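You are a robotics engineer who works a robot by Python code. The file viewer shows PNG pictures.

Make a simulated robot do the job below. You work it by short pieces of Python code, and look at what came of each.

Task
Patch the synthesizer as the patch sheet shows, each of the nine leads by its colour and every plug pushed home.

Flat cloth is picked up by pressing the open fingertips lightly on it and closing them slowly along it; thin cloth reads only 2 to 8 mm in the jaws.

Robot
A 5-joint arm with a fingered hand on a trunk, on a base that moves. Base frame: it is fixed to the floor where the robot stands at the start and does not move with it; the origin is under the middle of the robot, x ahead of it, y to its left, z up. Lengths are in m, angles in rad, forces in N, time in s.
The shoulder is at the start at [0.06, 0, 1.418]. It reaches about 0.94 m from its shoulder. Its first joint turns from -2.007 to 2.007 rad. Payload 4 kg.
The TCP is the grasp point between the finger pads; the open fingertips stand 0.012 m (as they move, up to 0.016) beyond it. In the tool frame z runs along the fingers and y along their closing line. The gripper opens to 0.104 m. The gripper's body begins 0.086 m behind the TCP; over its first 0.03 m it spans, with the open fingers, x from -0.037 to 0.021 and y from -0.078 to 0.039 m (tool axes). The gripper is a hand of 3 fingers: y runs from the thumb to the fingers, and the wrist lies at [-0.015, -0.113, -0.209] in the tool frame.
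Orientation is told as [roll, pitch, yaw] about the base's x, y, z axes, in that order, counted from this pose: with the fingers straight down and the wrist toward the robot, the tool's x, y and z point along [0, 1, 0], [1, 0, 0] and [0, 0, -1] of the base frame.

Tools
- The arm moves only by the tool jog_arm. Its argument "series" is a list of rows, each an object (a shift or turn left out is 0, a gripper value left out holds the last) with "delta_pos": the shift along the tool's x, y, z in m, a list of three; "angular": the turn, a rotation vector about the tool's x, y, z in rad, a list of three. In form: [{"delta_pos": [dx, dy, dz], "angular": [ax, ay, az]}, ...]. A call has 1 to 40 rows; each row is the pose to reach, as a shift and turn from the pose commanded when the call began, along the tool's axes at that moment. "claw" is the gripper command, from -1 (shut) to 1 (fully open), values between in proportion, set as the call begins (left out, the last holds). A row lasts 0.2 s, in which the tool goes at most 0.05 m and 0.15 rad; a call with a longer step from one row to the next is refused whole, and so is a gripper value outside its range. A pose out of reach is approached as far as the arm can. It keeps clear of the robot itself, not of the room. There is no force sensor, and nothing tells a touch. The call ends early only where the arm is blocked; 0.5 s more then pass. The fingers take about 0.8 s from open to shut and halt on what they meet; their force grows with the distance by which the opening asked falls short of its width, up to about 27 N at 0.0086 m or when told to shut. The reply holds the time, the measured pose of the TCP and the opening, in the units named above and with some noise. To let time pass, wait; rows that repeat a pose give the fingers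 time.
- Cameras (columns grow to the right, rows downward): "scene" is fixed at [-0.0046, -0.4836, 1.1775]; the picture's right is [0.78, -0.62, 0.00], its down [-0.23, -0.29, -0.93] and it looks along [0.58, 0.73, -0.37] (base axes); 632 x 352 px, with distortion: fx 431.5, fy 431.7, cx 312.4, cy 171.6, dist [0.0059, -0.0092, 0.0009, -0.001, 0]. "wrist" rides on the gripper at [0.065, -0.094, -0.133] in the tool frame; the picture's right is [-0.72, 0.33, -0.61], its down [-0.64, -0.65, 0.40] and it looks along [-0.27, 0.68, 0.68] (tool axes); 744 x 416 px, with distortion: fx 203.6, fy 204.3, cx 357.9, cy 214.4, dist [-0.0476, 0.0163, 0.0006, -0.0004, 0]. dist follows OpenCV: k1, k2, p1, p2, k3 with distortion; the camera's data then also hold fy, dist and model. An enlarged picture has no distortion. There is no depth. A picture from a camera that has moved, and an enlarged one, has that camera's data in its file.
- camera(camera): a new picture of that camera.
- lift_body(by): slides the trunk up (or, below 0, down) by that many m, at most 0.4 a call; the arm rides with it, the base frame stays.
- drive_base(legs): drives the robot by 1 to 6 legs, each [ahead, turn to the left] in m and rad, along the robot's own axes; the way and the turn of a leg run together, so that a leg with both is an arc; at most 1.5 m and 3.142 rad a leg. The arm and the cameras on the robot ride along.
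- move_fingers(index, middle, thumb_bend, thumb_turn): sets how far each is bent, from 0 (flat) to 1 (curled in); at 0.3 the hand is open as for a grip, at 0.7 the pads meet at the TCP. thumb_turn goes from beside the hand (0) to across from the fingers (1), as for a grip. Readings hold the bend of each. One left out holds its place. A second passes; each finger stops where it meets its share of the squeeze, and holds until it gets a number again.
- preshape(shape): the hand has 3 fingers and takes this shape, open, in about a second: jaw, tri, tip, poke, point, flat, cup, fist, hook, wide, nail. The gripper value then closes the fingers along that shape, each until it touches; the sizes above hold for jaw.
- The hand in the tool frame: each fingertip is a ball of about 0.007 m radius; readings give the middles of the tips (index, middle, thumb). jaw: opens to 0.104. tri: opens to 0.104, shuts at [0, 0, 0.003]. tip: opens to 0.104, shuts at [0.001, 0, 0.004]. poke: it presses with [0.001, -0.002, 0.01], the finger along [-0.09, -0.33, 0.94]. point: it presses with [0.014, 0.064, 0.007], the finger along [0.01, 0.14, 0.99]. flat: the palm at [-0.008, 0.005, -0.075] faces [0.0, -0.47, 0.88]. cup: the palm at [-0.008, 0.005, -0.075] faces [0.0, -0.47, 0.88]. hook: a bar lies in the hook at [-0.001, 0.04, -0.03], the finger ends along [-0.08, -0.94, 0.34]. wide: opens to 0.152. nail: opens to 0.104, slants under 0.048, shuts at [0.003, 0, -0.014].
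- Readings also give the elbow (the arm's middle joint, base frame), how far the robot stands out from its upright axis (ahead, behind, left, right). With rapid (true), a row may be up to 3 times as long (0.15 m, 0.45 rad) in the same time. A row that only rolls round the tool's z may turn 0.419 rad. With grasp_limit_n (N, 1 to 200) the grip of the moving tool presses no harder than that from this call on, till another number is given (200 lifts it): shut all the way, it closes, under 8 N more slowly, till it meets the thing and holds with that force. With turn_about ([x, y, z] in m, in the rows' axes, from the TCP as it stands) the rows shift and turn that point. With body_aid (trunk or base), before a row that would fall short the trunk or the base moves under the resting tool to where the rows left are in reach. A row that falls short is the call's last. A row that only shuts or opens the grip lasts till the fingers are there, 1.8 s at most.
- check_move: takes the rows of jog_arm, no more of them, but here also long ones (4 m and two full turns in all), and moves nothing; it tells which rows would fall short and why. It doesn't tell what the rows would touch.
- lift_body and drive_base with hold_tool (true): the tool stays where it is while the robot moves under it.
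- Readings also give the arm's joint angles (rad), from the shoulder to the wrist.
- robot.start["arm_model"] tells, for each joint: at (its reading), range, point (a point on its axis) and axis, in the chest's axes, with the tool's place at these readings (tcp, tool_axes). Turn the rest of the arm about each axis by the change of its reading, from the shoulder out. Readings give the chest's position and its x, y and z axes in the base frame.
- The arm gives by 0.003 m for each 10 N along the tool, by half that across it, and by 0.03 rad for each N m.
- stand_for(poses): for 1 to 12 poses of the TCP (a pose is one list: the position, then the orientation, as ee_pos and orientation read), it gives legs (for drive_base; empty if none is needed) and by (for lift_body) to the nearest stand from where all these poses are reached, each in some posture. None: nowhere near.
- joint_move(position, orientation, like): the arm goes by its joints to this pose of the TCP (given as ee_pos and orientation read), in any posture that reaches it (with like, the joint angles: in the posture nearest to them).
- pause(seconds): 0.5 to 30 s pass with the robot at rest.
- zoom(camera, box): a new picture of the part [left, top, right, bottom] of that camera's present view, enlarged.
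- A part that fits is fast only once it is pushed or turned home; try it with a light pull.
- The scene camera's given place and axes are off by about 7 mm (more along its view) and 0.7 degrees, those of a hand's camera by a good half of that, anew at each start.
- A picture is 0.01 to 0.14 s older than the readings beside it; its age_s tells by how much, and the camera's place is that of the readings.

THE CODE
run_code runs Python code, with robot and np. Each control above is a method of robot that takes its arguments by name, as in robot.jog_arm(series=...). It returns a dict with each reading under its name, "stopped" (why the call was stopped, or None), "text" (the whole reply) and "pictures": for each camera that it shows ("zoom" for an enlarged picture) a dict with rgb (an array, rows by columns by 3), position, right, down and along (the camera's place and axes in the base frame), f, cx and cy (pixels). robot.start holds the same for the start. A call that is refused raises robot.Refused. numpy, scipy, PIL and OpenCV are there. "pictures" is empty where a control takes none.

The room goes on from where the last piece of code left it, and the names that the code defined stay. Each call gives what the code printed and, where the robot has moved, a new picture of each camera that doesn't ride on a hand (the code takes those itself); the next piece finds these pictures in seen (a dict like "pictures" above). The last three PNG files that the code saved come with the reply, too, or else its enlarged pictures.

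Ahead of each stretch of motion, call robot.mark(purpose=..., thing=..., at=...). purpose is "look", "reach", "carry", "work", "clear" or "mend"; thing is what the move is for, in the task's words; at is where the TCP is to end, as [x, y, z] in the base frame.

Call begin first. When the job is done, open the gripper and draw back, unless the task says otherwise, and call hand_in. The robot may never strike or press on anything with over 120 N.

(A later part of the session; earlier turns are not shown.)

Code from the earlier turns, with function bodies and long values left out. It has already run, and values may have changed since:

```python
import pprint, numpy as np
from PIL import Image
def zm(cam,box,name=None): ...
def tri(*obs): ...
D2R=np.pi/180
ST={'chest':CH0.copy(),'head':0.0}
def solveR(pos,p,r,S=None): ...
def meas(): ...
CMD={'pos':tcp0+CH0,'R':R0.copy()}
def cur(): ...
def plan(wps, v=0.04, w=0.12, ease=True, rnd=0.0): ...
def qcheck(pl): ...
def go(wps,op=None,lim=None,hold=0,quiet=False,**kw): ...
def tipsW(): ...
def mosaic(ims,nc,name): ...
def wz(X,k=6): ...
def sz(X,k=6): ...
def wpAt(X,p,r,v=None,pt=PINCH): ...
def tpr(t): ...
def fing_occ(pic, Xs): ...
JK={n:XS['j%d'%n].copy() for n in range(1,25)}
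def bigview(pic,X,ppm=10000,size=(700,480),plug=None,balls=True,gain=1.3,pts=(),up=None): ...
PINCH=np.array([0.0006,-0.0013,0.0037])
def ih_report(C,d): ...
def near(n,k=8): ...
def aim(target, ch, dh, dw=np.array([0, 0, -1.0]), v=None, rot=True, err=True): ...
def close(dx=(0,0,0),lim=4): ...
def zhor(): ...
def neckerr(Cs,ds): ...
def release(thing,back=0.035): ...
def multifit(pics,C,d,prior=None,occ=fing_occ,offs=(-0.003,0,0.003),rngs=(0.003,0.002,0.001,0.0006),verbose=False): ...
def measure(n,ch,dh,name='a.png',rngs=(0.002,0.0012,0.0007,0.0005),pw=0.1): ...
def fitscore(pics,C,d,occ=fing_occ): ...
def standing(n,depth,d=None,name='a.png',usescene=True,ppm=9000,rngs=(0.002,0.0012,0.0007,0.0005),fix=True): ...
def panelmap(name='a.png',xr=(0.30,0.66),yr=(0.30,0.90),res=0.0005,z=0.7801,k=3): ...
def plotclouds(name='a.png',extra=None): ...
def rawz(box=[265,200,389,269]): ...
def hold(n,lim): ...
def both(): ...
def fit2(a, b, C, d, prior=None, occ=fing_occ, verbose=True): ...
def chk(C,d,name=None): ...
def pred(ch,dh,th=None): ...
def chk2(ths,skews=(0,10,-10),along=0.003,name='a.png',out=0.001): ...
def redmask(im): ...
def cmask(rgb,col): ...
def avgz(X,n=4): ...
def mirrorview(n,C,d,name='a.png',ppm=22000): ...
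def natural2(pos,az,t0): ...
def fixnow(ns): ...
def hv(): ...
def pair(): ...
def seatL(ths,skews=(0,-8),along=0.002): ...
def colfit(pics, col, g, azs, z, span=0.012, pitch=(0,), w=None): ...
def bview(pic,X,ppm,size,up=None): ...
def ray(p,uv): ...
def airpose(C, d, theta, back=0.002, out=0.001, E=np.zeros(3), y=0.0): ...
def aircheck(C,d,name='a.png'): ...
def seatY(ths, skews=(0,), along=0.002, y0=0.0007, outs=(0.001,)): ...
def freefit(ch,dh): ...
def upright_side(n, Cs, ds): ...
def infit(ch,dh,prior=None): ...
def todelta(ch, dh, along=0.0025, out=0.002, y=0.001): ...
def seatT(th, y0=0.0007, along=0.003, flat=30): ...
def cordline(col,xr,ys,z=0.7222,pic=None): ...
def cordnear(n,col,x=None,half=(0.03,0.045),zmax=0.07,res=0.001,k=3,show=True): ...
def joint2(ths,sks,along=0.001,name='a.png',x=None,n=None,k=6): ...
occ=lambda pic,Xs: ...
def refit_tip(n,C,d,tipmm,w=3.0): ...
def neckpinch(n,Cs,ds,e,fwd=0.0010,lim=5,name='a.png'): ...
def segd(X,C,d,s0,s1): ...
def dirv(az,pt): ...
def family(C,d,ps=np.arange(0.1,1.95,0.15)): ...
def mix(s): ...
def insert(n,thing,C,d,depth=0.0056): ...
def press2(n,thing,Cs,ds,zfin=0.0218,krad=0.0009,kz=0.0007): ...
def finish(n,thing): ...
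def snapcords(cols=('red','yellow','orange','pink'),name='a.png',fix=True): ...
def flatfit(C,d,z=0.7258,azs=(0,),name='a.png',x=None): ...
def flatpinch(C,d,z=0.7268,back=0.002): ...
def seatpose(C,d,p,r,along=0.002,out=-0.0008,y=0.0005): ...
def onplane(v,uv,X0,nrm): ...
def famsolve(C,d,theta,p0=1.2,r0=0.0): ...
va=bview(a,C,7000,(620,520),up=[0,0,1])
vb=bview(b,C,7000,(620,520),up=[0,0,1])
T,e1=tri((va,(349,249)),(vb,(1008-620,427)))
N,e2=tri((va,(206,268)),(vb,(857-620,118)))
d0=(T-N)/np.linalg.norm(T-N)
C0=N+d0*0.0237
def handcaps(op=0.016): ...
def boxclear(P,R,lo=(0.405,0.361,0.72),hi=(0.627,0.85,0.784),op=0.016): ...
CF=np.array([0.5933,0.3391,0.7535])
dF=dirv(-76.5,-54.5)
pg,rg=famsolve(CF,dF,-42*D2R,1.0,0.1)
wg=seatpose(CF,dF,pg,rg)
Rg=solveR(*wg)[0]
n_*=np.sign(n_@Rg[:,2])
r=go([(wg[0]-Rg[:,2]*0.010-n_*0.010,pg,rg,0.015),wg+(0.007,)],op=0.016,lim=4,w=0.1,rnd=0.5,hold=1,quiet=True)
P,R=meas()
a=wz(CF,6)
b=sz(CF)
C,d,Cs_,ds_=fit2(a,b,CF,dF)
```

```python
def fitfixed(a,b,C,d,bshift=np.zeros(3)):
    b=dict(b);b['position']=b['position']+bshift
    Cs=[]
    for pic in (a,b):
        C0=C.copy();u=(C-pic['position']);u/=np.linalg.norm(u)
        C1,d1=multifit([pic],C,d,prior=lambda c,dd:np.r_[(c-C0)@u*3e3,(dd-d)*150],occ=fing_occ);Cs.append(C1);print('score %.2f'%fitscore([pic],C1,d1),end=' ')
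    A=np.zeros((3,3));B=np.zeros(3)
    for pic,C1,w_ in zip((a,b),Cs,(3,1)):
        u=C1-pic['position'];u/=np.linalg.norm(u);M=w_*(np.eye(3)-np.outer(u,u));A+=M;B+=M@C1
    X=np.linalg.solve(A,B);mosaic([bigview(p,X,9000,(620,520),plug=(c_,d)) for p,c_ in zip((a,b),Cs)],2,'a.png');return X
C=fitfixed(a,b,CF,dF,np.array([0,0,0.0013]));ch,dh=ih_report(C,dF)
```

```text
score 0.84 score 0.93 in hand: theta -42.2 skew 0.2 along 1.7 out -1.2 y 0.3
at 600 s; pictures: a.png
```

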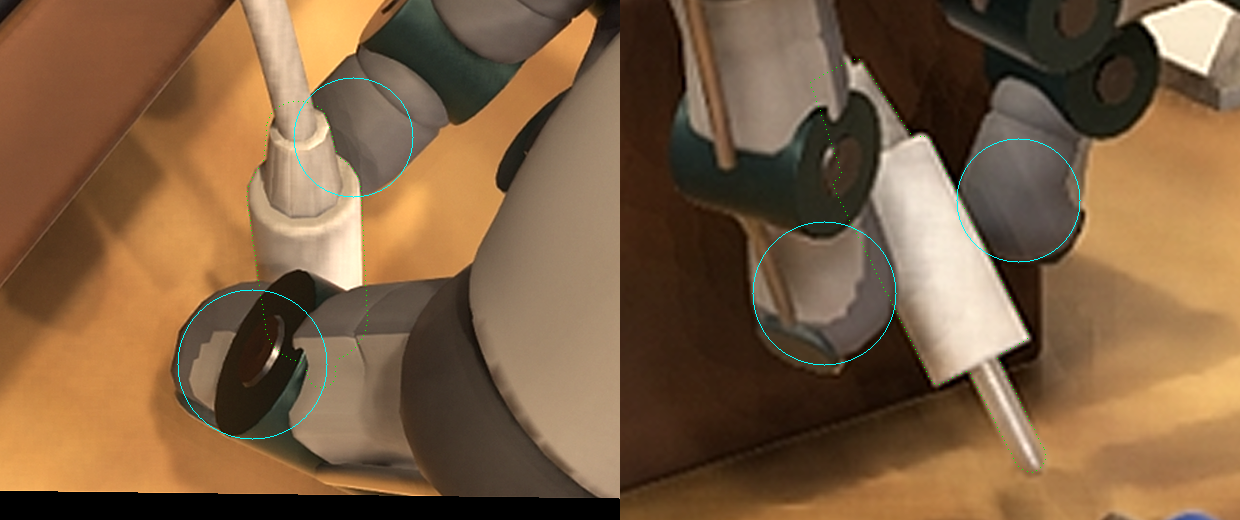

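```python
r=close(lim=2);ft=np.array(r['fingertips']);assert ft[0,1]-ft[2,1]>0.0205
robot.mark(purpose='carry',thing='white lead, right plug to jack 20',at=[float(v) for v in JK[20]+[0,0,0.045]])
P_,p_,r_=cur();X0=CMD['pos']+CMD['R']@PINCH;pe,re=tpr(43*D2R)
W=[wpAt(X0+[0,-0.002,0.015],*mix(0),0.012),wpAt([0.59,0.345,0.805],*mix(0.1)),wpAt([0.58,0.40,0.852],*mix(0.45)),wpAt([0.53,0.455,0.862],*mix(0.85)),wpAt([0.465,0.472,0.856],*mix(1),0.025),wpAt([0.451,0.474,0.836],*mix(1),0.015)]
pl=plan(W,v=0.03,w=0.11,rnd=1.0);print(len(pl),qcheck(pl))
r=go(W,op=0,lim=5,v=0.03,w=0.11,rnd=1.0,hold=1,quiet=True);print(r['t'],r['opening'],r['fingertips'])
Image.fromarray(robot.camera(camera='wrist')['pictures']['wrist']['rgb']).resize((1488,832),Image.LANCZOS).save('c.png')
x=fixnow(near(20,9))
C,d,ch,dh=joint2([-42,-52],[-6,4],along=0.0015,x=x,n=20)
```

```text
t 601.8 stopped None open 0.0076 bend [0.66, 0.95, 0.67, 1.0] chest [0.043, 0.1542, 1.2814]
 cmd [0.5937 0.3386 0.7571] meas [0.5931 0.3388 0.7573] err mm [-0.5372  0.2136  0.2296] rot mrad [ 4.0399  1.982  -1.9952] ee-meas [-1.6318 -0.0798  0.2908]
 tips [[0.0009, 0.0122, 0.0043], [-0.0095, -0.003, -0.0506], [0.0, -0.0114, 0.0035]]
14 []
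605.0 0.0083 [[0.0016, 0.0107, 0.0046], [-0.0082, -0.0026, -0.0565], [0.0, -0.0114, 0.0035]]
panelfix [20, 23, 24, 16] mm/mrad [ 1.2013 -0.4943 -1.5945  0.255  -0.2485 -0.4685] rms 0.03603679793080288
scores [1.6, 1.59, 1.32, 1.15] d [ 0.0031 -0.0073 -1.    ] in hand: theta -43.4 skew 0.4 along 1.1 out -1.6 y 0.7
tip-jack [-0.0464 -0.9782 28.158 ]
at 605 s; pictures: scene, c.png, a.png
```

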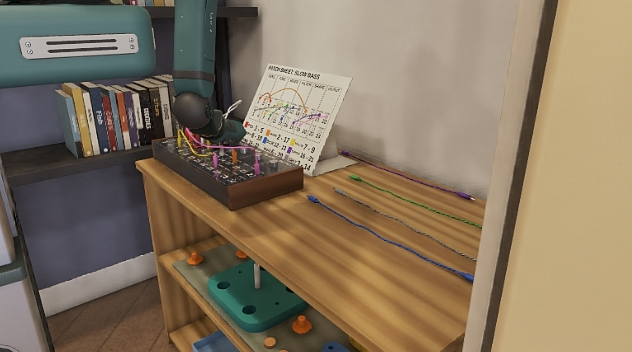

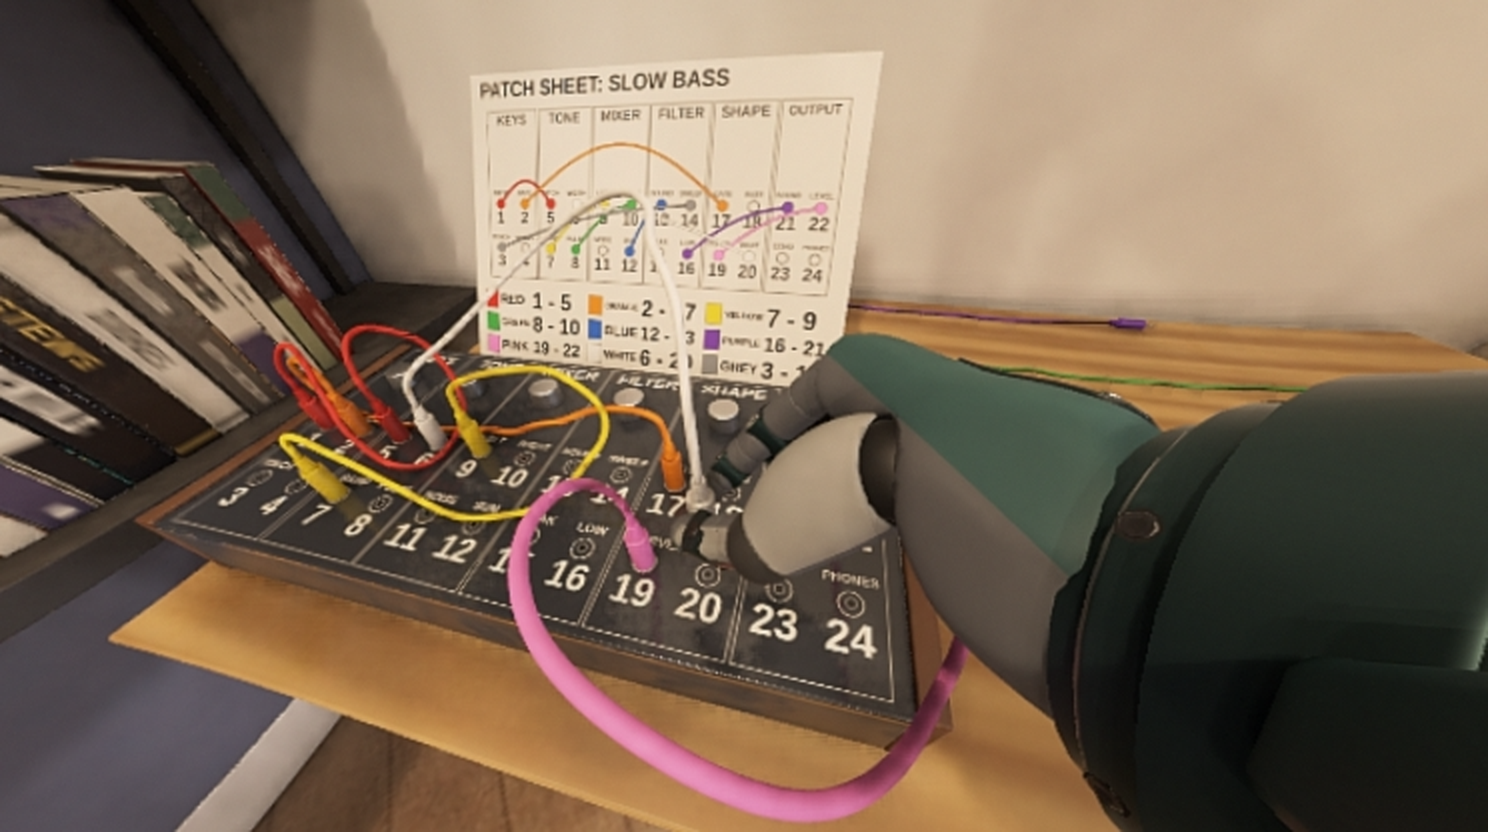

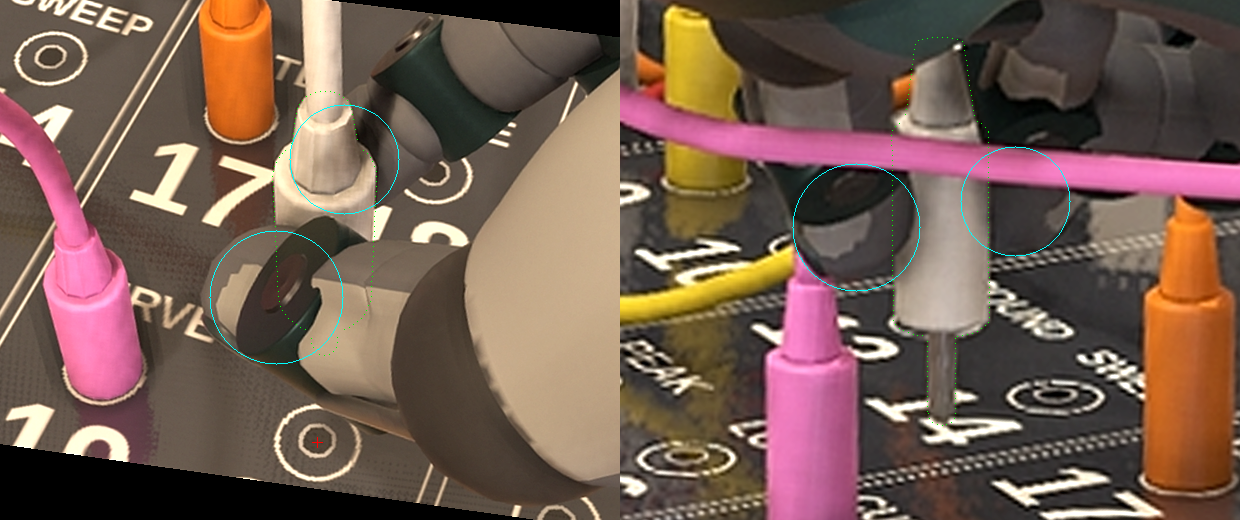

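```python
r=go([aim(JK[20]+[0,0,0.012],ch,dh,v=0.014),aim(JK[20]+[0,0,0.003],ch,dh,v=0.007)],w=0.08,hold=1,quiet=True);print(r['t'],r['opening'],r['fingertips'])
C,d,ch,dh=measure(20,ch,dh)
```

```text
606.4 0.0083 [[0.0016, 0.0107, 0.0046], [-0.0082, -0.0026, -0.0565], [0.0, -0.0114, 0.0035]]
panelfix [24, 16, 14, 15] mm/mrad [ 1.2682 -0.4584 -1.4345 -1.0419  1.7394 -0.2835] rms 0.026643294372241316
cands [(1.65, [-0.9, -0.6, 3.1]), (1.65, [-0.9, -0.6, 3.1]), (1.65, [-0.9, -0.7, 3.1]), (1.65, [-0.9, -0.6, 3.1]), (1.65, [-0.9, -0.6, 3.1])]
tip-jack mm [-0.8705 -0.6228  3.0706] d [-0.0047 -0.0075 -1.    ] score 0.89 0.76 true-cmd [ 0.7686 -0.7367 -1.1597]
in hand: theta -43.6 skew 0.3 along 0.8 out -1.7 y 0.7
at 606 s; pictures: scene, a.png
```

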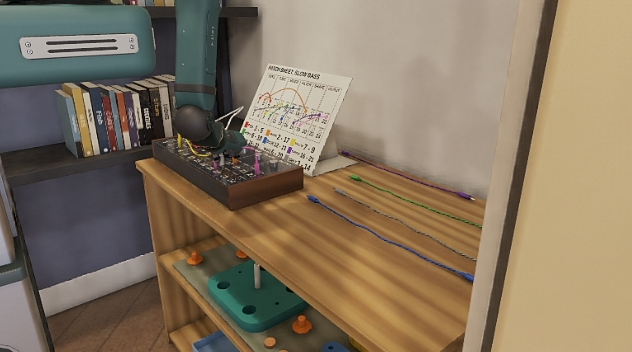

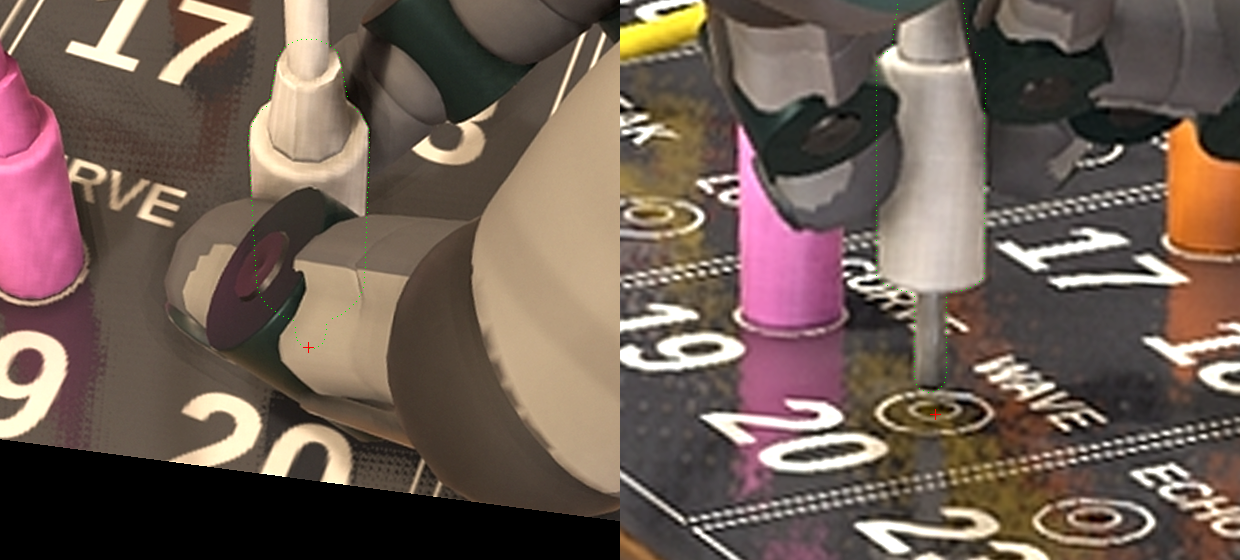

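```python
Cs,ds,e=insert(20,'white lead, right plug',C,d)
```

```text
t 607.4 stopped None open 0.0083 bend [0.66, 0.99, 0.67, 1.0] chest [0.0428, 0.1541, 1.2815]
 cmd [0.4521 0.4728 0.8049] meas [0.4529 0.4727 0.8074] err mm [ 0.7398 -0.0396  2.4401] rot mrad [-1.1454  2.307   3.0343] ee-meas [-1.6532  0.9637  0.1206]
 tips [[0.0016, 0.0107, 0.0046], [-0.0082, -0.0026, -0.0565], [-0.0002, -0.0102, 0.0017]]
panelfix [24, 16, 14, 15] mm/mrad [ 0.0847 -0.285  -2.8376 -0.5041  2.2632 -0.811 ] rms 0.04060135429195611
cands [(1.72, [0.008, -0.028]), (1.72, [0.008, -0.029]), (1.72, [0.008, -0.029]), (1.72, [0.008, -0.029]), (1.72, [0.008, -0.028]), (1.72, [0.007, -0.028]), (0.98, [0.075, 0.109])]
gap mm 10.0 lean [ 0.0084 -0.0279 -0.9996] C-jack [-0.022   0.6565 22.6619]
in hand: theta -44.9 skew 1.1 along -0.4 out -1.7 y 0.5
panelfix [24, 16, 14, 15, 10] mm/mrad [ 1.9351 -1.1056 -2.356  -2.769   1.916  -0.1114] rms 0.028128835492231892
cands [(1.68, [-0.065, 0.001]), (1.65, [-0.066, 0.002]), (1.22, [-0.03, 0.068]), (1.16, [-0.141, -0.149]), (1.09, [-0.081, -0.033]), (0.63, [0.064, -0.255]), (0.62, [0.036, -0.305])]
gap mm 9.7 lean [-0.0648  0.0013 -0.9979] C-jack [ 1.6933 -0.037  22.4013]
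neck err: fwd -0.7 side 3.1 up -0.3
at 610 s; pictures: scene, b.png, a.png
```

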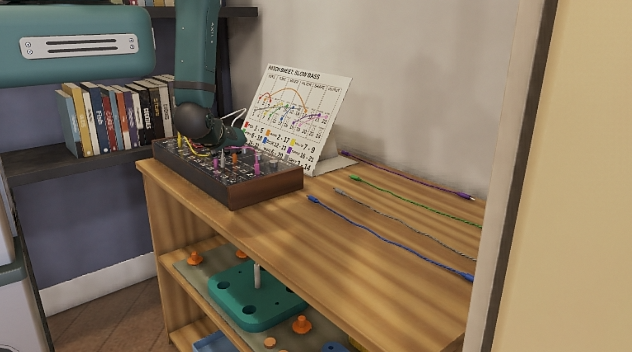

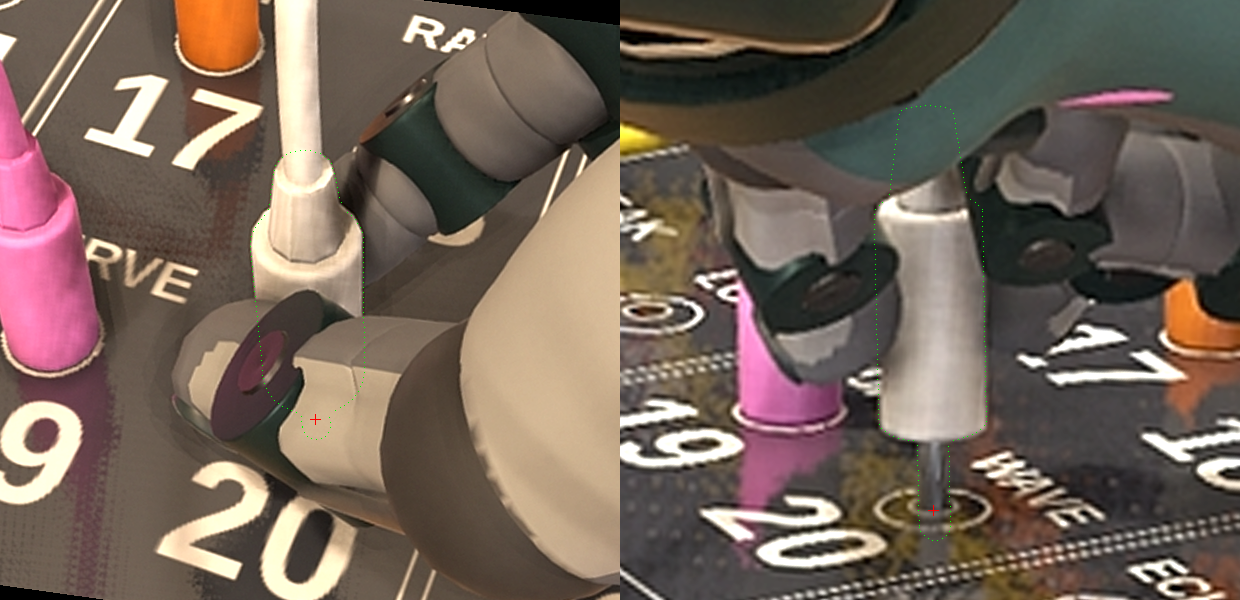

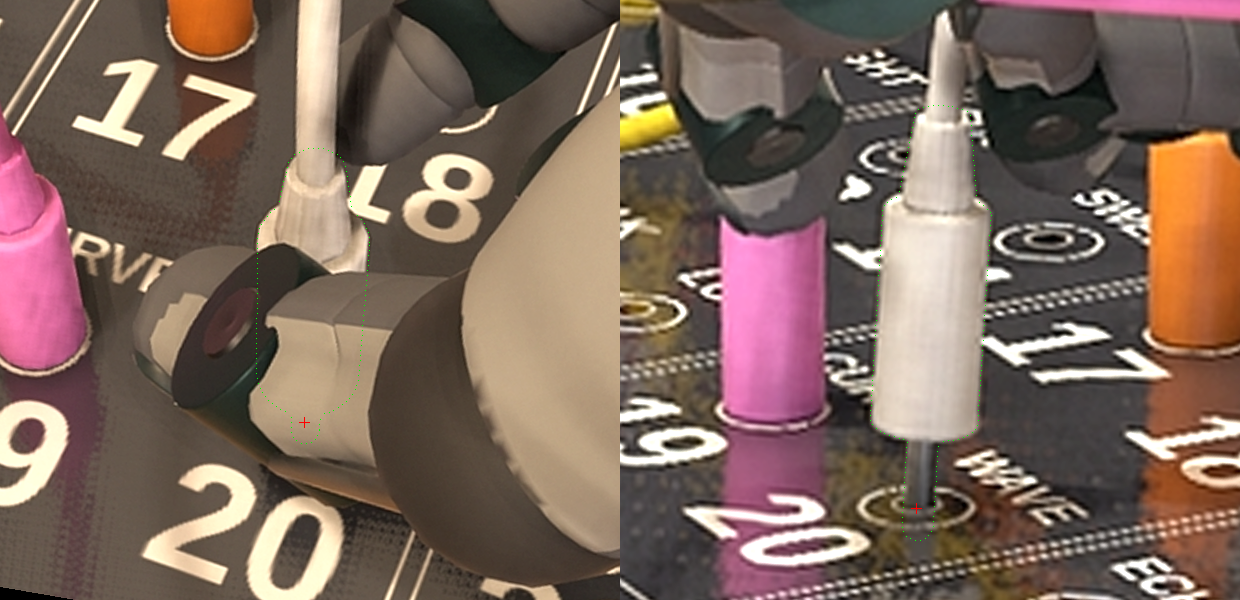

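```python
def neck_and_press(n,thing,Cs,ds,e,fwd=0.0004,side=0.0):
    Cs,ds,e=neckpinch(n,Cs,ds,e,fwd=fwd,name='b.png');ft=np.array(ST['r']['fingertips'])
    if ft[0,1]-ft[2,1]>0.0156 and abs(e@zhor())<0.0018 and ds[2]<-0.985: press2(n,thing,Cs+ST['R'][:,1]*side,ds)
    else: print('CHECK NECK')
    return Cs,ds,e
Cs,ds,e=neck_and_press(20,'white lead, right plug',Cs,ds,e)
```

```text
neck pinch 15.0 [[0.0025, 0.0039, 0.0049], [-0.0093, -0.0028, -0.0513], [0.0004, -0.0111, 0.0043]]
panelfix [23, 24, 16, 14, 15, 10] mm/mrad [ 1.8667 -0.3786 -2.1325 -2.1343  1.2053 -1.0543] rms 0.03178165277220701
cands [(1.76, [-0.006, -0.06]), (1.76, [-0.005, -0.06]), (1.76, [-0.006, -0.06]), (1.76, [-0.006, -0.06]), (1.76, [-0.006, -0.059]), (1.76, [-0.006, -0.06]), (1.76, [-0.006, -0.06])]
gap mm 9.6 lean [-0.0062 -0.0599 -0.9982] C-jack [ 0.0826  1.3812 22.2709]
neck err: fwd 1.6 side -2.5 up -0.6
CHECK NECK
at 612 s; pictures: scene, b.png
```

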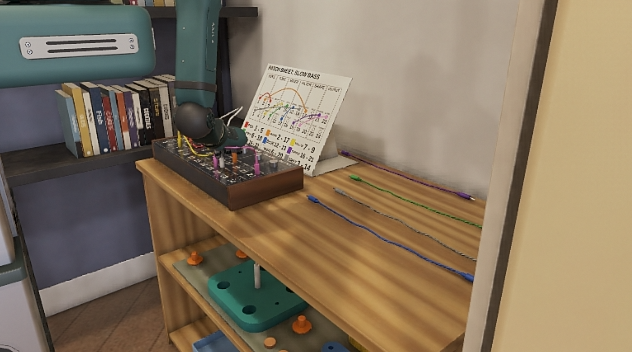

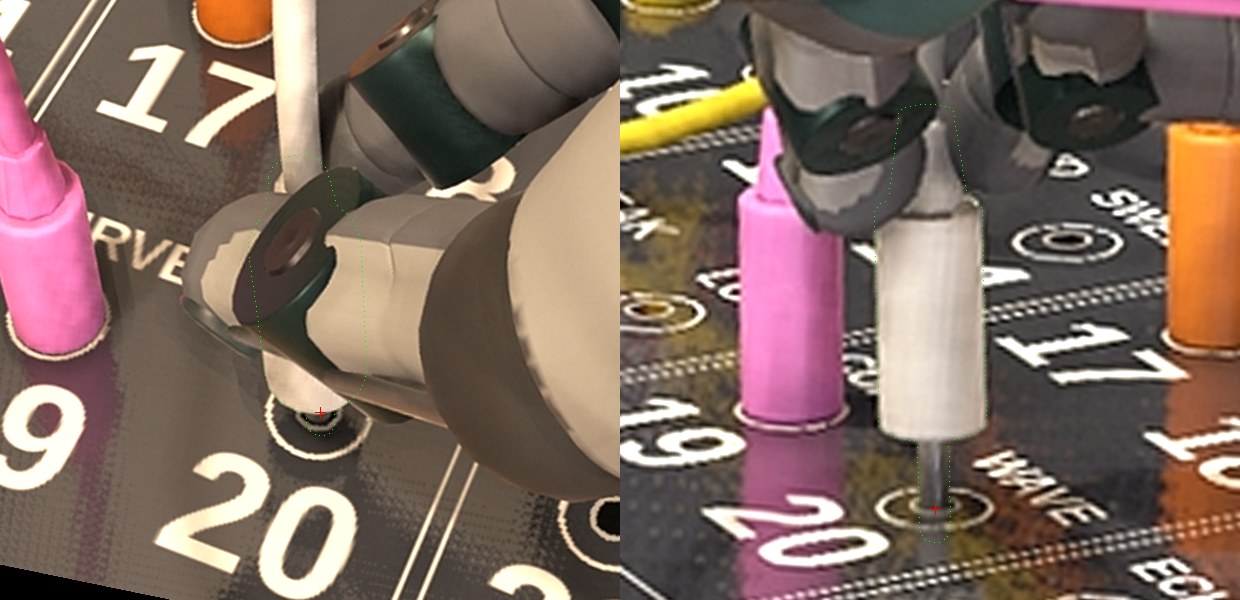

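```python
robot.mark(purpose='mend',thing='white lead, right plug in jack 20, grip anew at the neck',at=[float(v) for v in CMD['pos']])
r=go([],op=0.011,lim=5,hold=2,quiet=True);print(r['fingertips'])
Cs,ds=standing(20,0.0038);e=neckerr(Cs,ds)
```

```text
[[0.0006, 0.0129, 0.0039], [-0.0091, -0.0028, -0.0465], [0.0005, -0.0124, 0.003]]
panelfix [24, 16, 14, 15, 10] mm/mrad [ 1.8125 -0.4257 -2.1132 -1.8052  1.2499 -1.1304] rms 0.02625932290610214
cands [(1.34, [-0.123, -0.125]), (1.33, [-0.106, -0.085]), (1.3, [-0.104, -0.085]), (1.3, [-0.105, -0.085]), (1.3, [-0.103, -0.083]), (0.83, [0.142, -0.08]), (0.76, [0.134, -0.113])]
gap mm 8.7 lean [-0.1229 -0.1255 -0.9845] C-jack [ 3.1557  2.9272 21.2362]
neck err: fwd 4.9 side 2.3 up -1.4
at 613 s; pictures: scene, a.png
```

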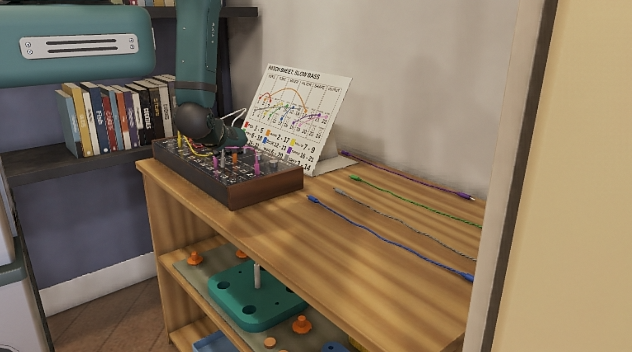

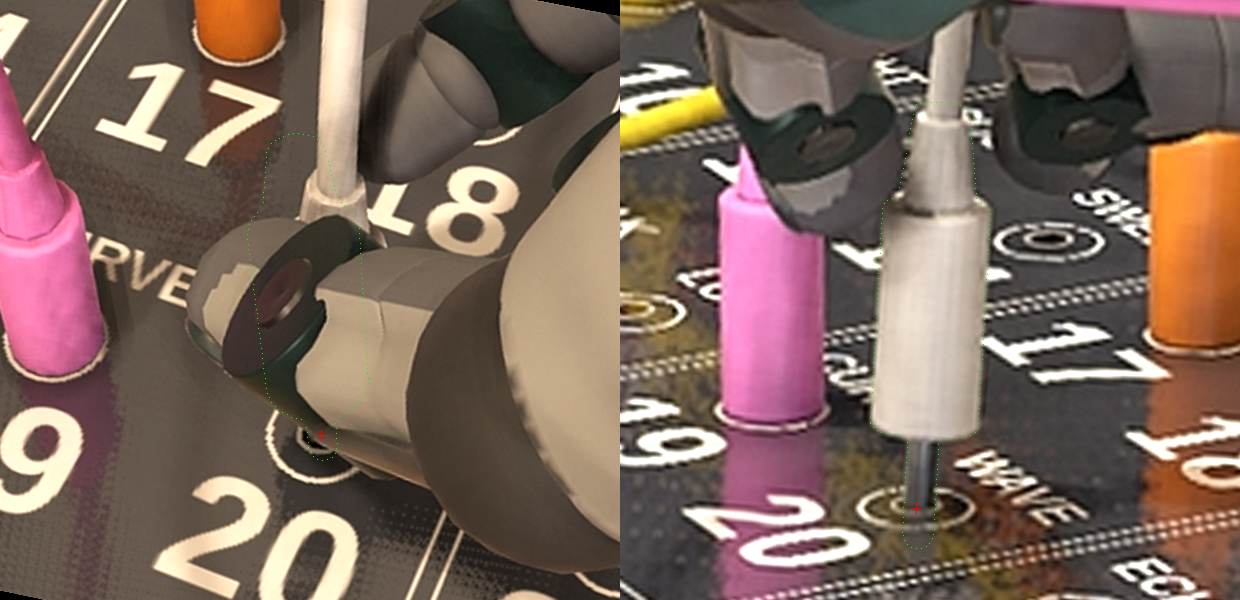

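```python
ds=np.array([-0.065,0.001,-0.998]);Cs=JK[20]+np.array([0.0017,0,0.0224]);e=neckerr(Cs,ds)
robot.mark(purpose='work',thing='white lead, right plug pushed into jack 20',at=[float(v) for v in CMD['pos']+[0,0,-0.013]])
Cs,ds,e=neck_and_press(20,'white lead, right plug',Cs,ds,e+[0,0,0.0012]-0.0015*ST['R'][:,1],fwd=0.0009)
```

```text
neck err: fwd -0.6 side 0.3 up 0.0
neck pinch 17.8 [[0.0011, 0.0084, 0.0048], [-0.0087, -0.0034, -0.0511], [0.0003, -0.0094, 0.003]]
panelfix [23, 24, 16, 14, 15, 10] mm/mrad [-0.1576 -1.9147 -1.4175 -4.0668  2.224  -0.0722] rms 0.04370639067682838
cands [(1.81, [-0.035, -0.014]), (1.81, [-0.035, -0.014]), (1.81, [-0.035, -0.014]), (1.81, [-0.035, -0.014]), (1.81, [-0.035, -0.014]), (1.81, [-0.035, -0.014]), (1.81, [-0.035, -0.013])]
gap mm 9.9 lean [-0.035  -0.0137 -0.9993] C-jack [ 0.9142  0.3931 22.5745]
neck err: fwd 0.0 side 0.2 up -1.7
None [[0.0011, 0.0073, 0.005], [-0.0072, -0.0031, -0.0573], [0.0034, -0.0094, 0.0029]]
pinch-jack [-0.4501 -1.328  28.326 ] true-cmd [ 0.8841 -1.0231  5.8288] chest tilt 0.0009 0.0008
deflection 6.5 pinch height 28.3
pinch-jack [-1.0223 -1.0036 31.6878] true-cmd [ 0.3358 -0.6798 -1.3027] chest tilt 0.0 -0.0001
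at 618 s; pictures: scene, b.png, a.png
```

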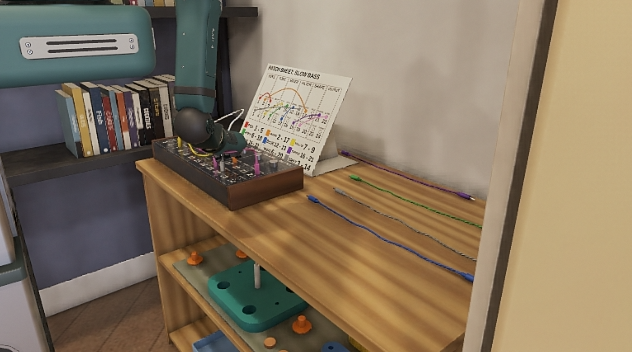

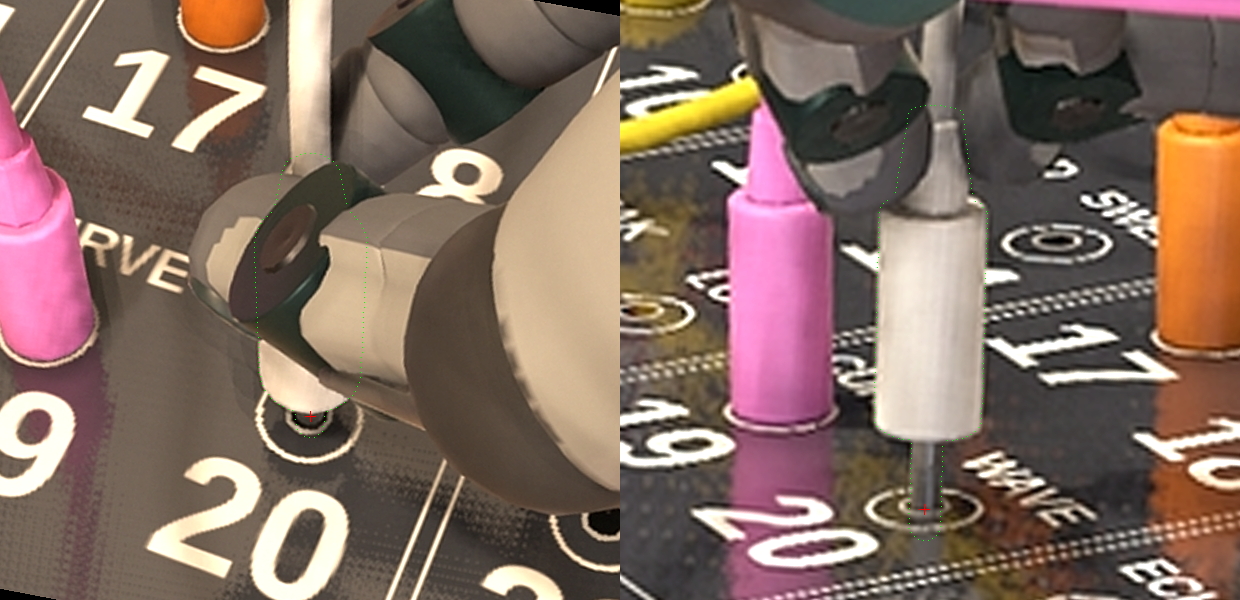

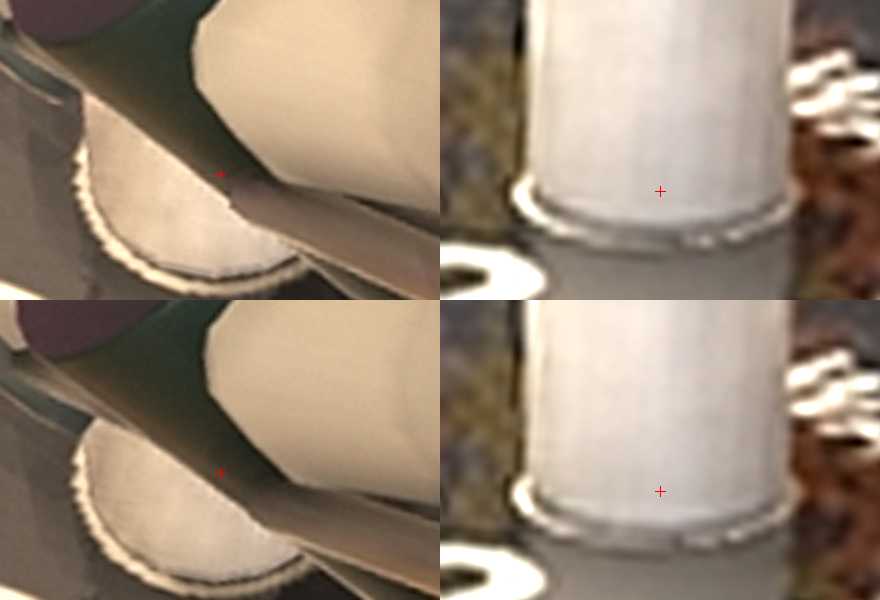

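```python
r=release('white lead, right plug in jack 20',0.025)
robot.mark(purpose='reach',thing='next lead, left plug',at=[0.60,0.289,0.745])
P_,p_,r_=cur()
W=[(P_+[0.0,-0.02,0.06],p_,r_,0.035),wpAt([0.50,0.42,0.965],*tpr(25*D2R),0.045)]
r=go(W,w=0.12,rnd=1.0,op=0.018,hold=1,quiet=True)
panelmap('b.png')
z=zm('scene',[140,80,320,215],'c.png')
snapcords(('yellow','orange','pink'),'a.png')
```

```text
panelfix [13, 14, 15, 16, 18, 21, 23, 24] mm/mrad [ 0.7351 -1.8842 -4.066  -3.1067  2.3073 -0.6497] rms 0.03912192172843206
at 621 s; pictures: scene, b.png, c.png, a.png
```

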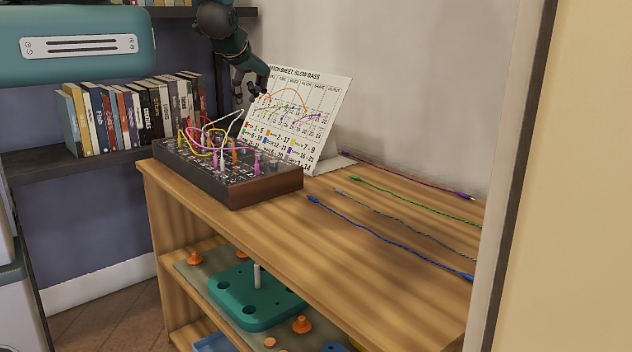

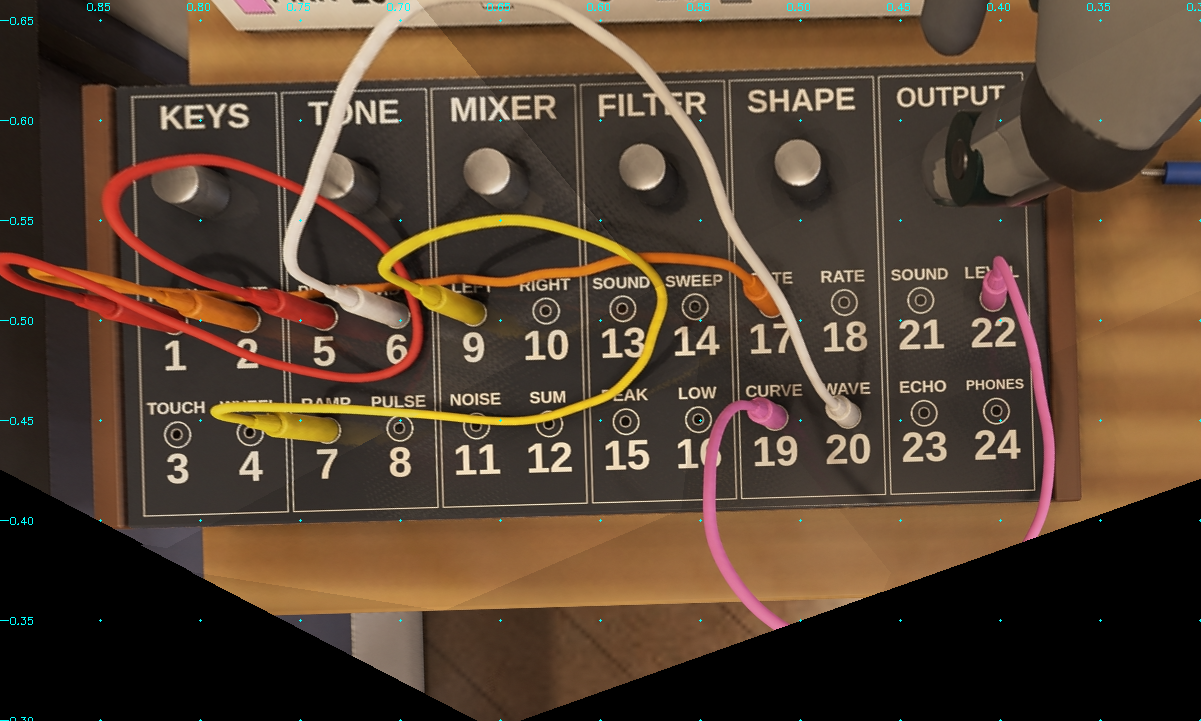

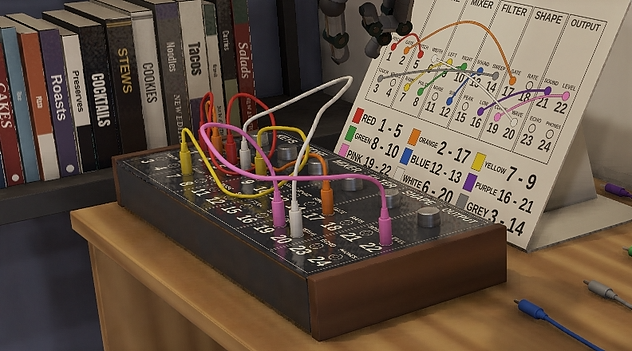

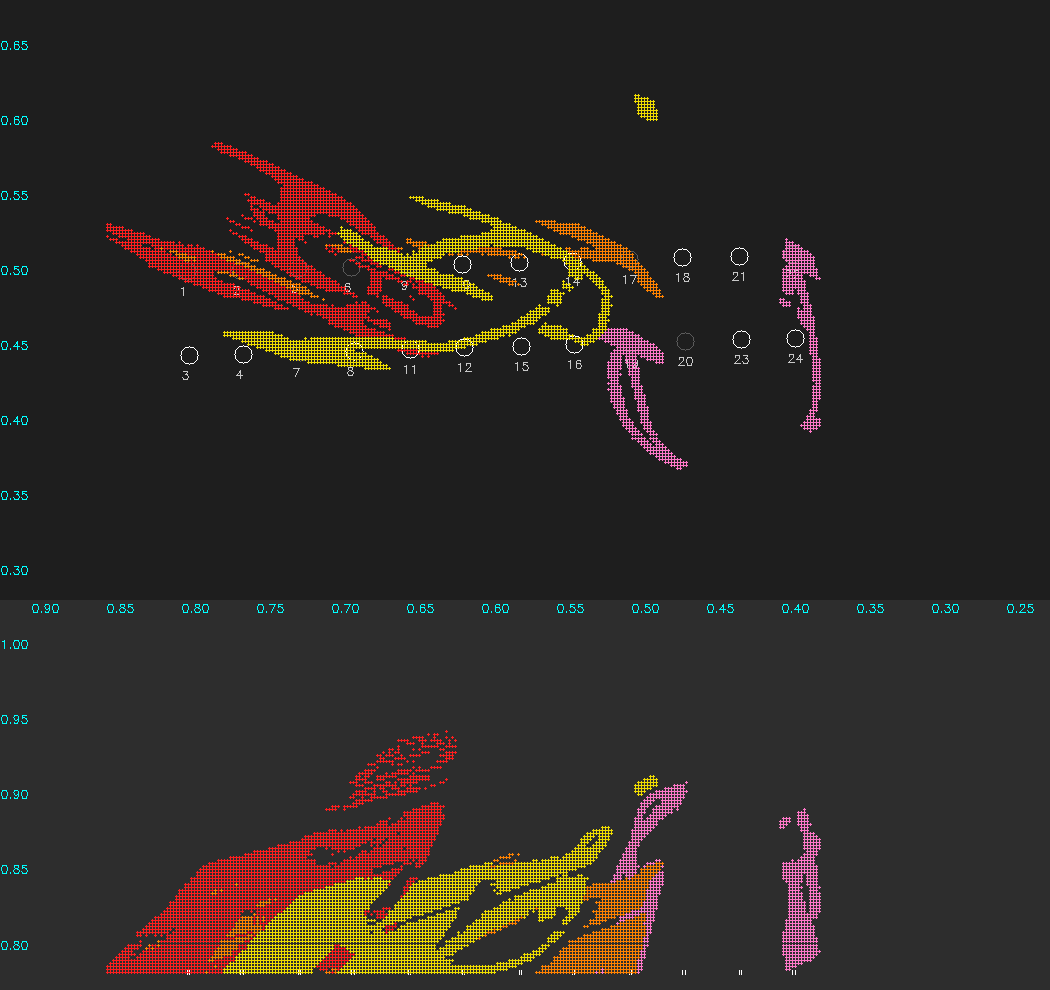

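```python
Ec=np.array([0.001,-0.0015,-0.0015]);pd,rd=1.05,0.0
pts=[([0.47,0.51,0.965],0.045),([0.485,0.575,0.93],0.04),([0.493,0.580,0.85],0.025),([0.494,0.580,0.7895],0.012),([0.44,0.585,0.7895],0.016),([0.39,0.63,0.7895],0.018),([0.368,0.685,0.788],0.018)]
W=[wpAt(np.array(X)-Ec,pd,rd,v) for X,v in pts]
pl=plan(W,w=0.12,rnd=0.5);print(len(pl),qcheck(pl))
robot.mark(purpose='work',thing='yellow lead, loop drawn off the free jacks',at=[float(v) for v in W[-1][0]])
r=go(W[:4],w=0.12,rnd=0.7,op=0,lim=2,quiet=True)
z=zm('scene',[150,100,270,190],'b.png');Image.fromarray(robot.camera(camera='wrist')['pictures']['wrist']['rgb']).resize((1488,832),Image.LANCZOS).save('c.png')
```

```text
29 []
at 626 s; pictures: scene, b.png, c.png
```

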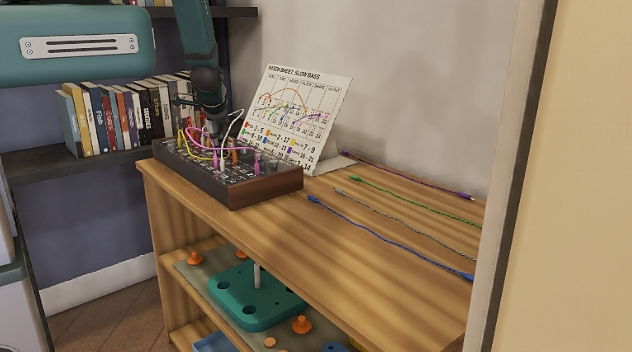

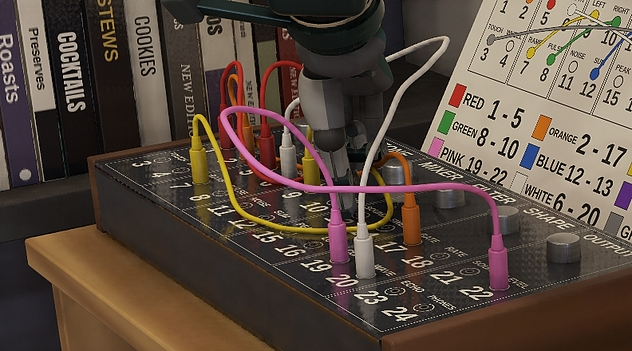

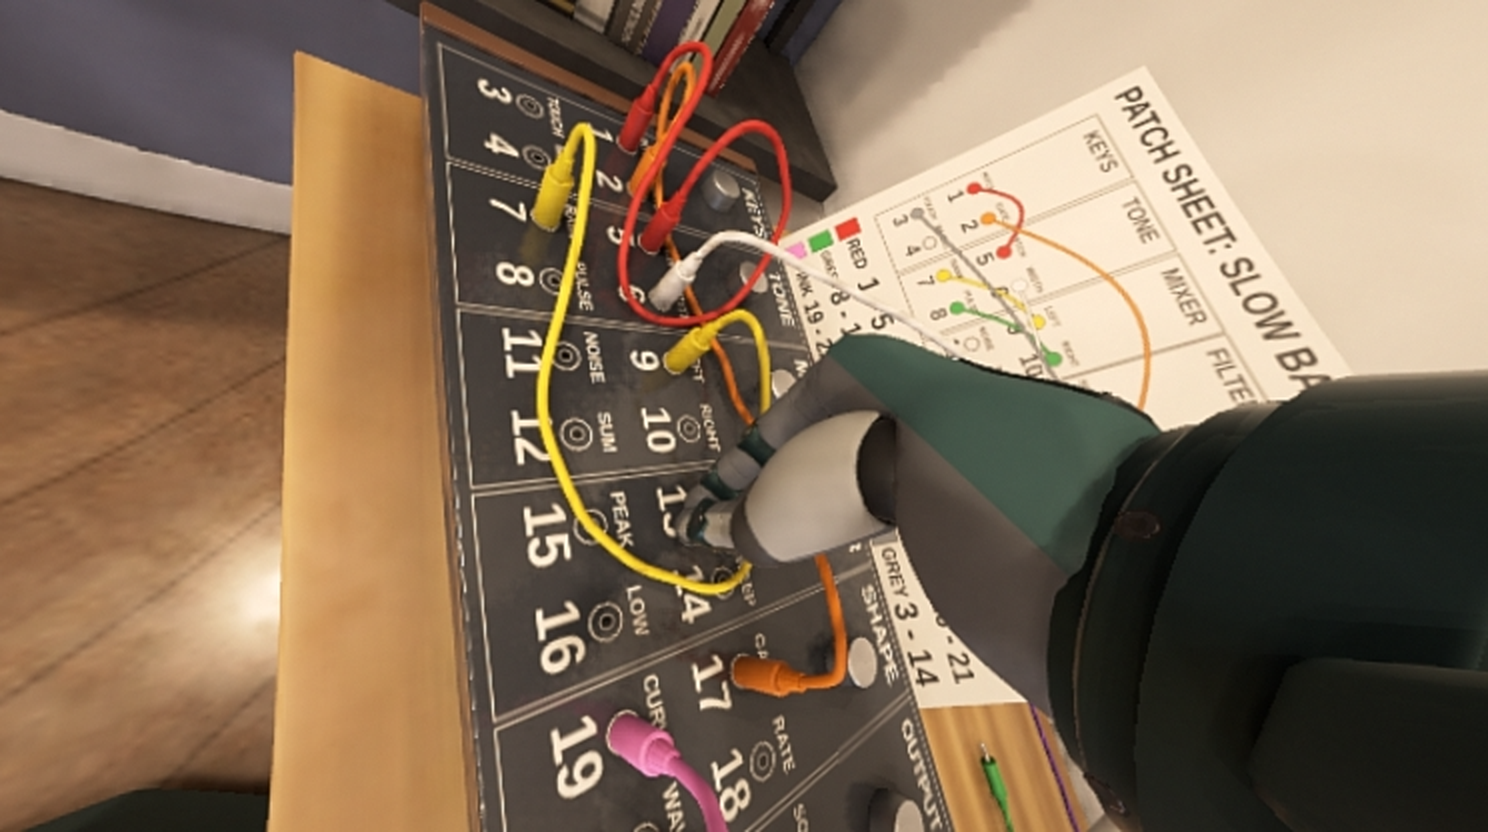

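```python
x=fixnow(near(12,10));Ec=ST['P']-CMD['pos'];print(Ec,ST['P']+ST['R']@PINCH,tipsW())
pts=[([0.485,0.578,0.7882],0.008),([0.44,0.582,0.7882],0.016),([0.39,0.625,0.7882],0.018),([0.366,0.68,0.786],0.018)]
W=[wpAt(np.array(X)-Ec,pd,rd,v) for X,v in pts]
r=go(W,w=0.12,rnd=0.5,quiet=False)
z=zm('scene',[130,100,270,205],'b.png');Image.fromarray(robot.camera(camera='wrist')['pictures']['wrist']['rgb']).resize((1488,832),Image.LANCZOS).save('c.png')
```

```text
panelfix [12, 11, 10, 16] mm/mrad [ 1.8716 -2.0944 -1.9513 -1.3897  1.9442  0.0498] rms 0.08029579937306636
[ 0.0009 -0.0015 -0.0006] [0.4928 0.5797 0.7907] [array([0.4958, 0.5841, 0.79  ]), array([0.5025, 0.5761, 0.8455]), array([0.4886, 0.5747, 0.7915])]
t 631.6 stopped None open 0.0 bend [0.69, 0.95, 0.7, 1.0] chest [0.044, 0.1544, 1.2813]
 cmd [0.3655 0.6822 0.7903] meas [0.3639 0.6824 0.791 ] err mm [-1.5168  0.2079  0.7447] rot mrad [-4.596   3.1916 -1.6839] ee-meas [-1.0334  0.3865 -1.6458]
 tips [[0.0015, 0.004, 0.0037], [-0.0089, -0.0042, -0.0512], [0.0005, -0.008, 0.004]]
at 632 s; pictures: scene, b.png, c.png
```

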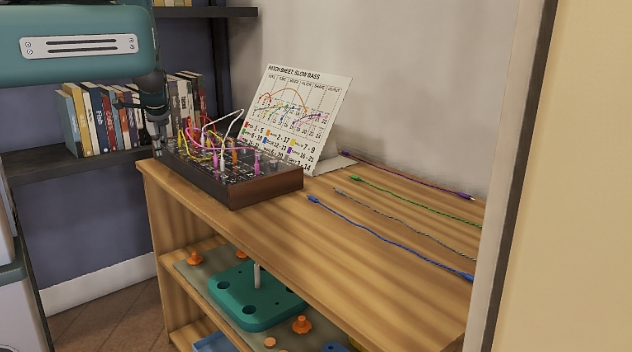

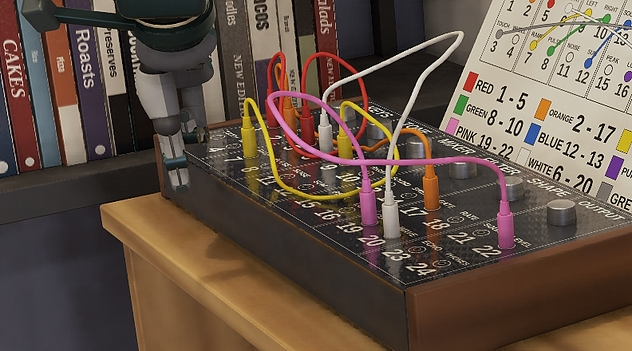

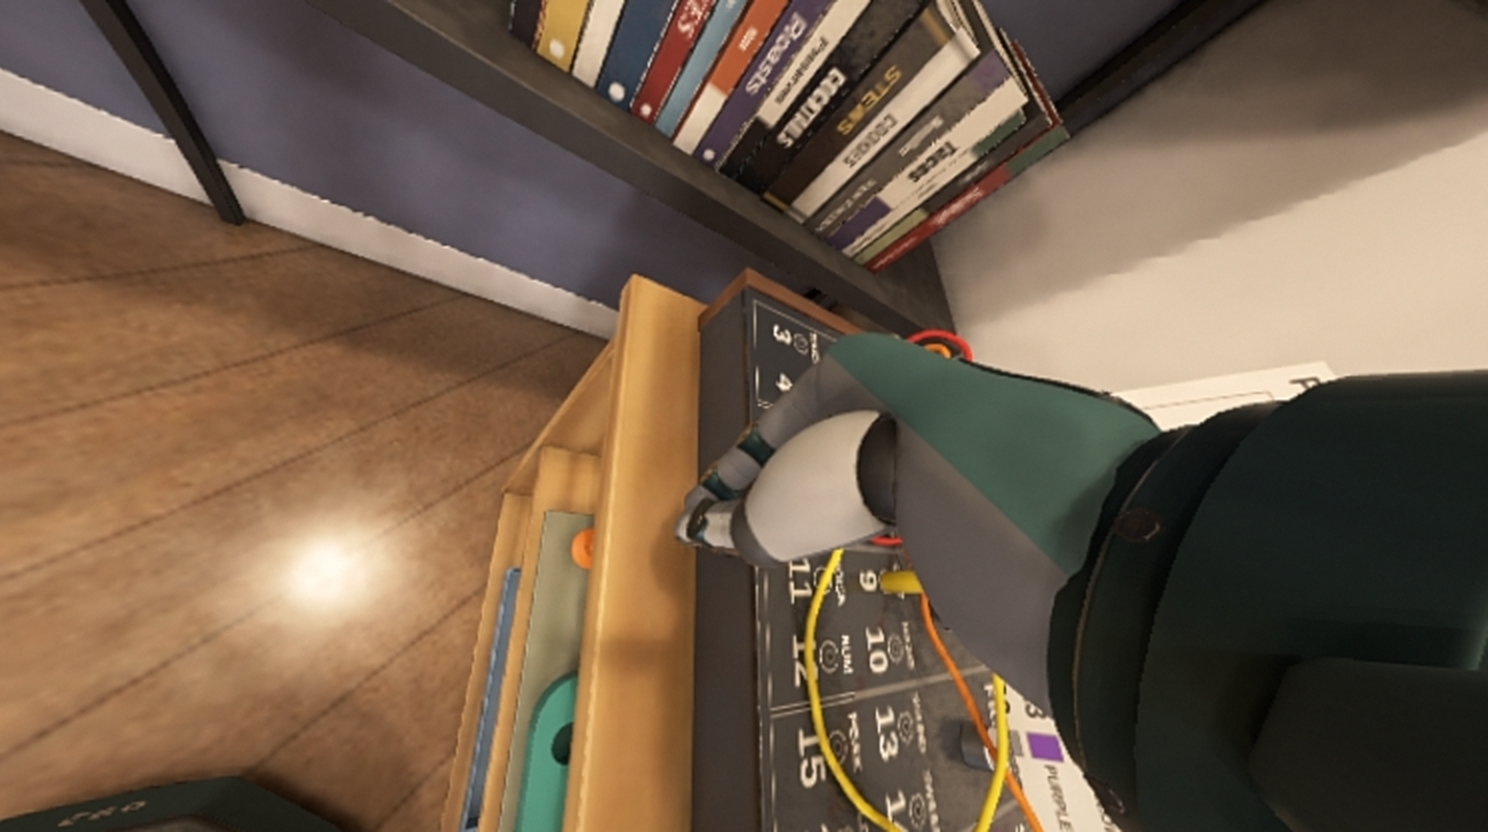

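```python
robot.mark(purpose='reach',thing='grey lead, left plug',at=[0.682,0.282,0.745])
W=[wpAt([0.366,0.68,0.86],pd,rd,0.04),wpAt([0.40,0.64,0.96],0.95,0.1,0.045),wpAt([0.47,0.53,0.985],*tpr(15*D2R),0.045)]
r=go(W,w=0.12,rnd=1.0,op=0.018,hold=1,quiet=True)
panelmap('b.png')
z=zm('scene',[150,100,270,190],'c.png')
snapcords(('yellow','orange','pink'),'a.png')
```

```text
panelfix [3, 4, 10, 11, 12, 13, 15, 16, 18, 21, 23, 24] mm/mrad [ 2.1179 -2.3461 -2.7516  0.4221  1.0136 -0.0212] rms 0.0654932229091892
at 635 s; pictures: scene, b.png, c.png, a.png
```

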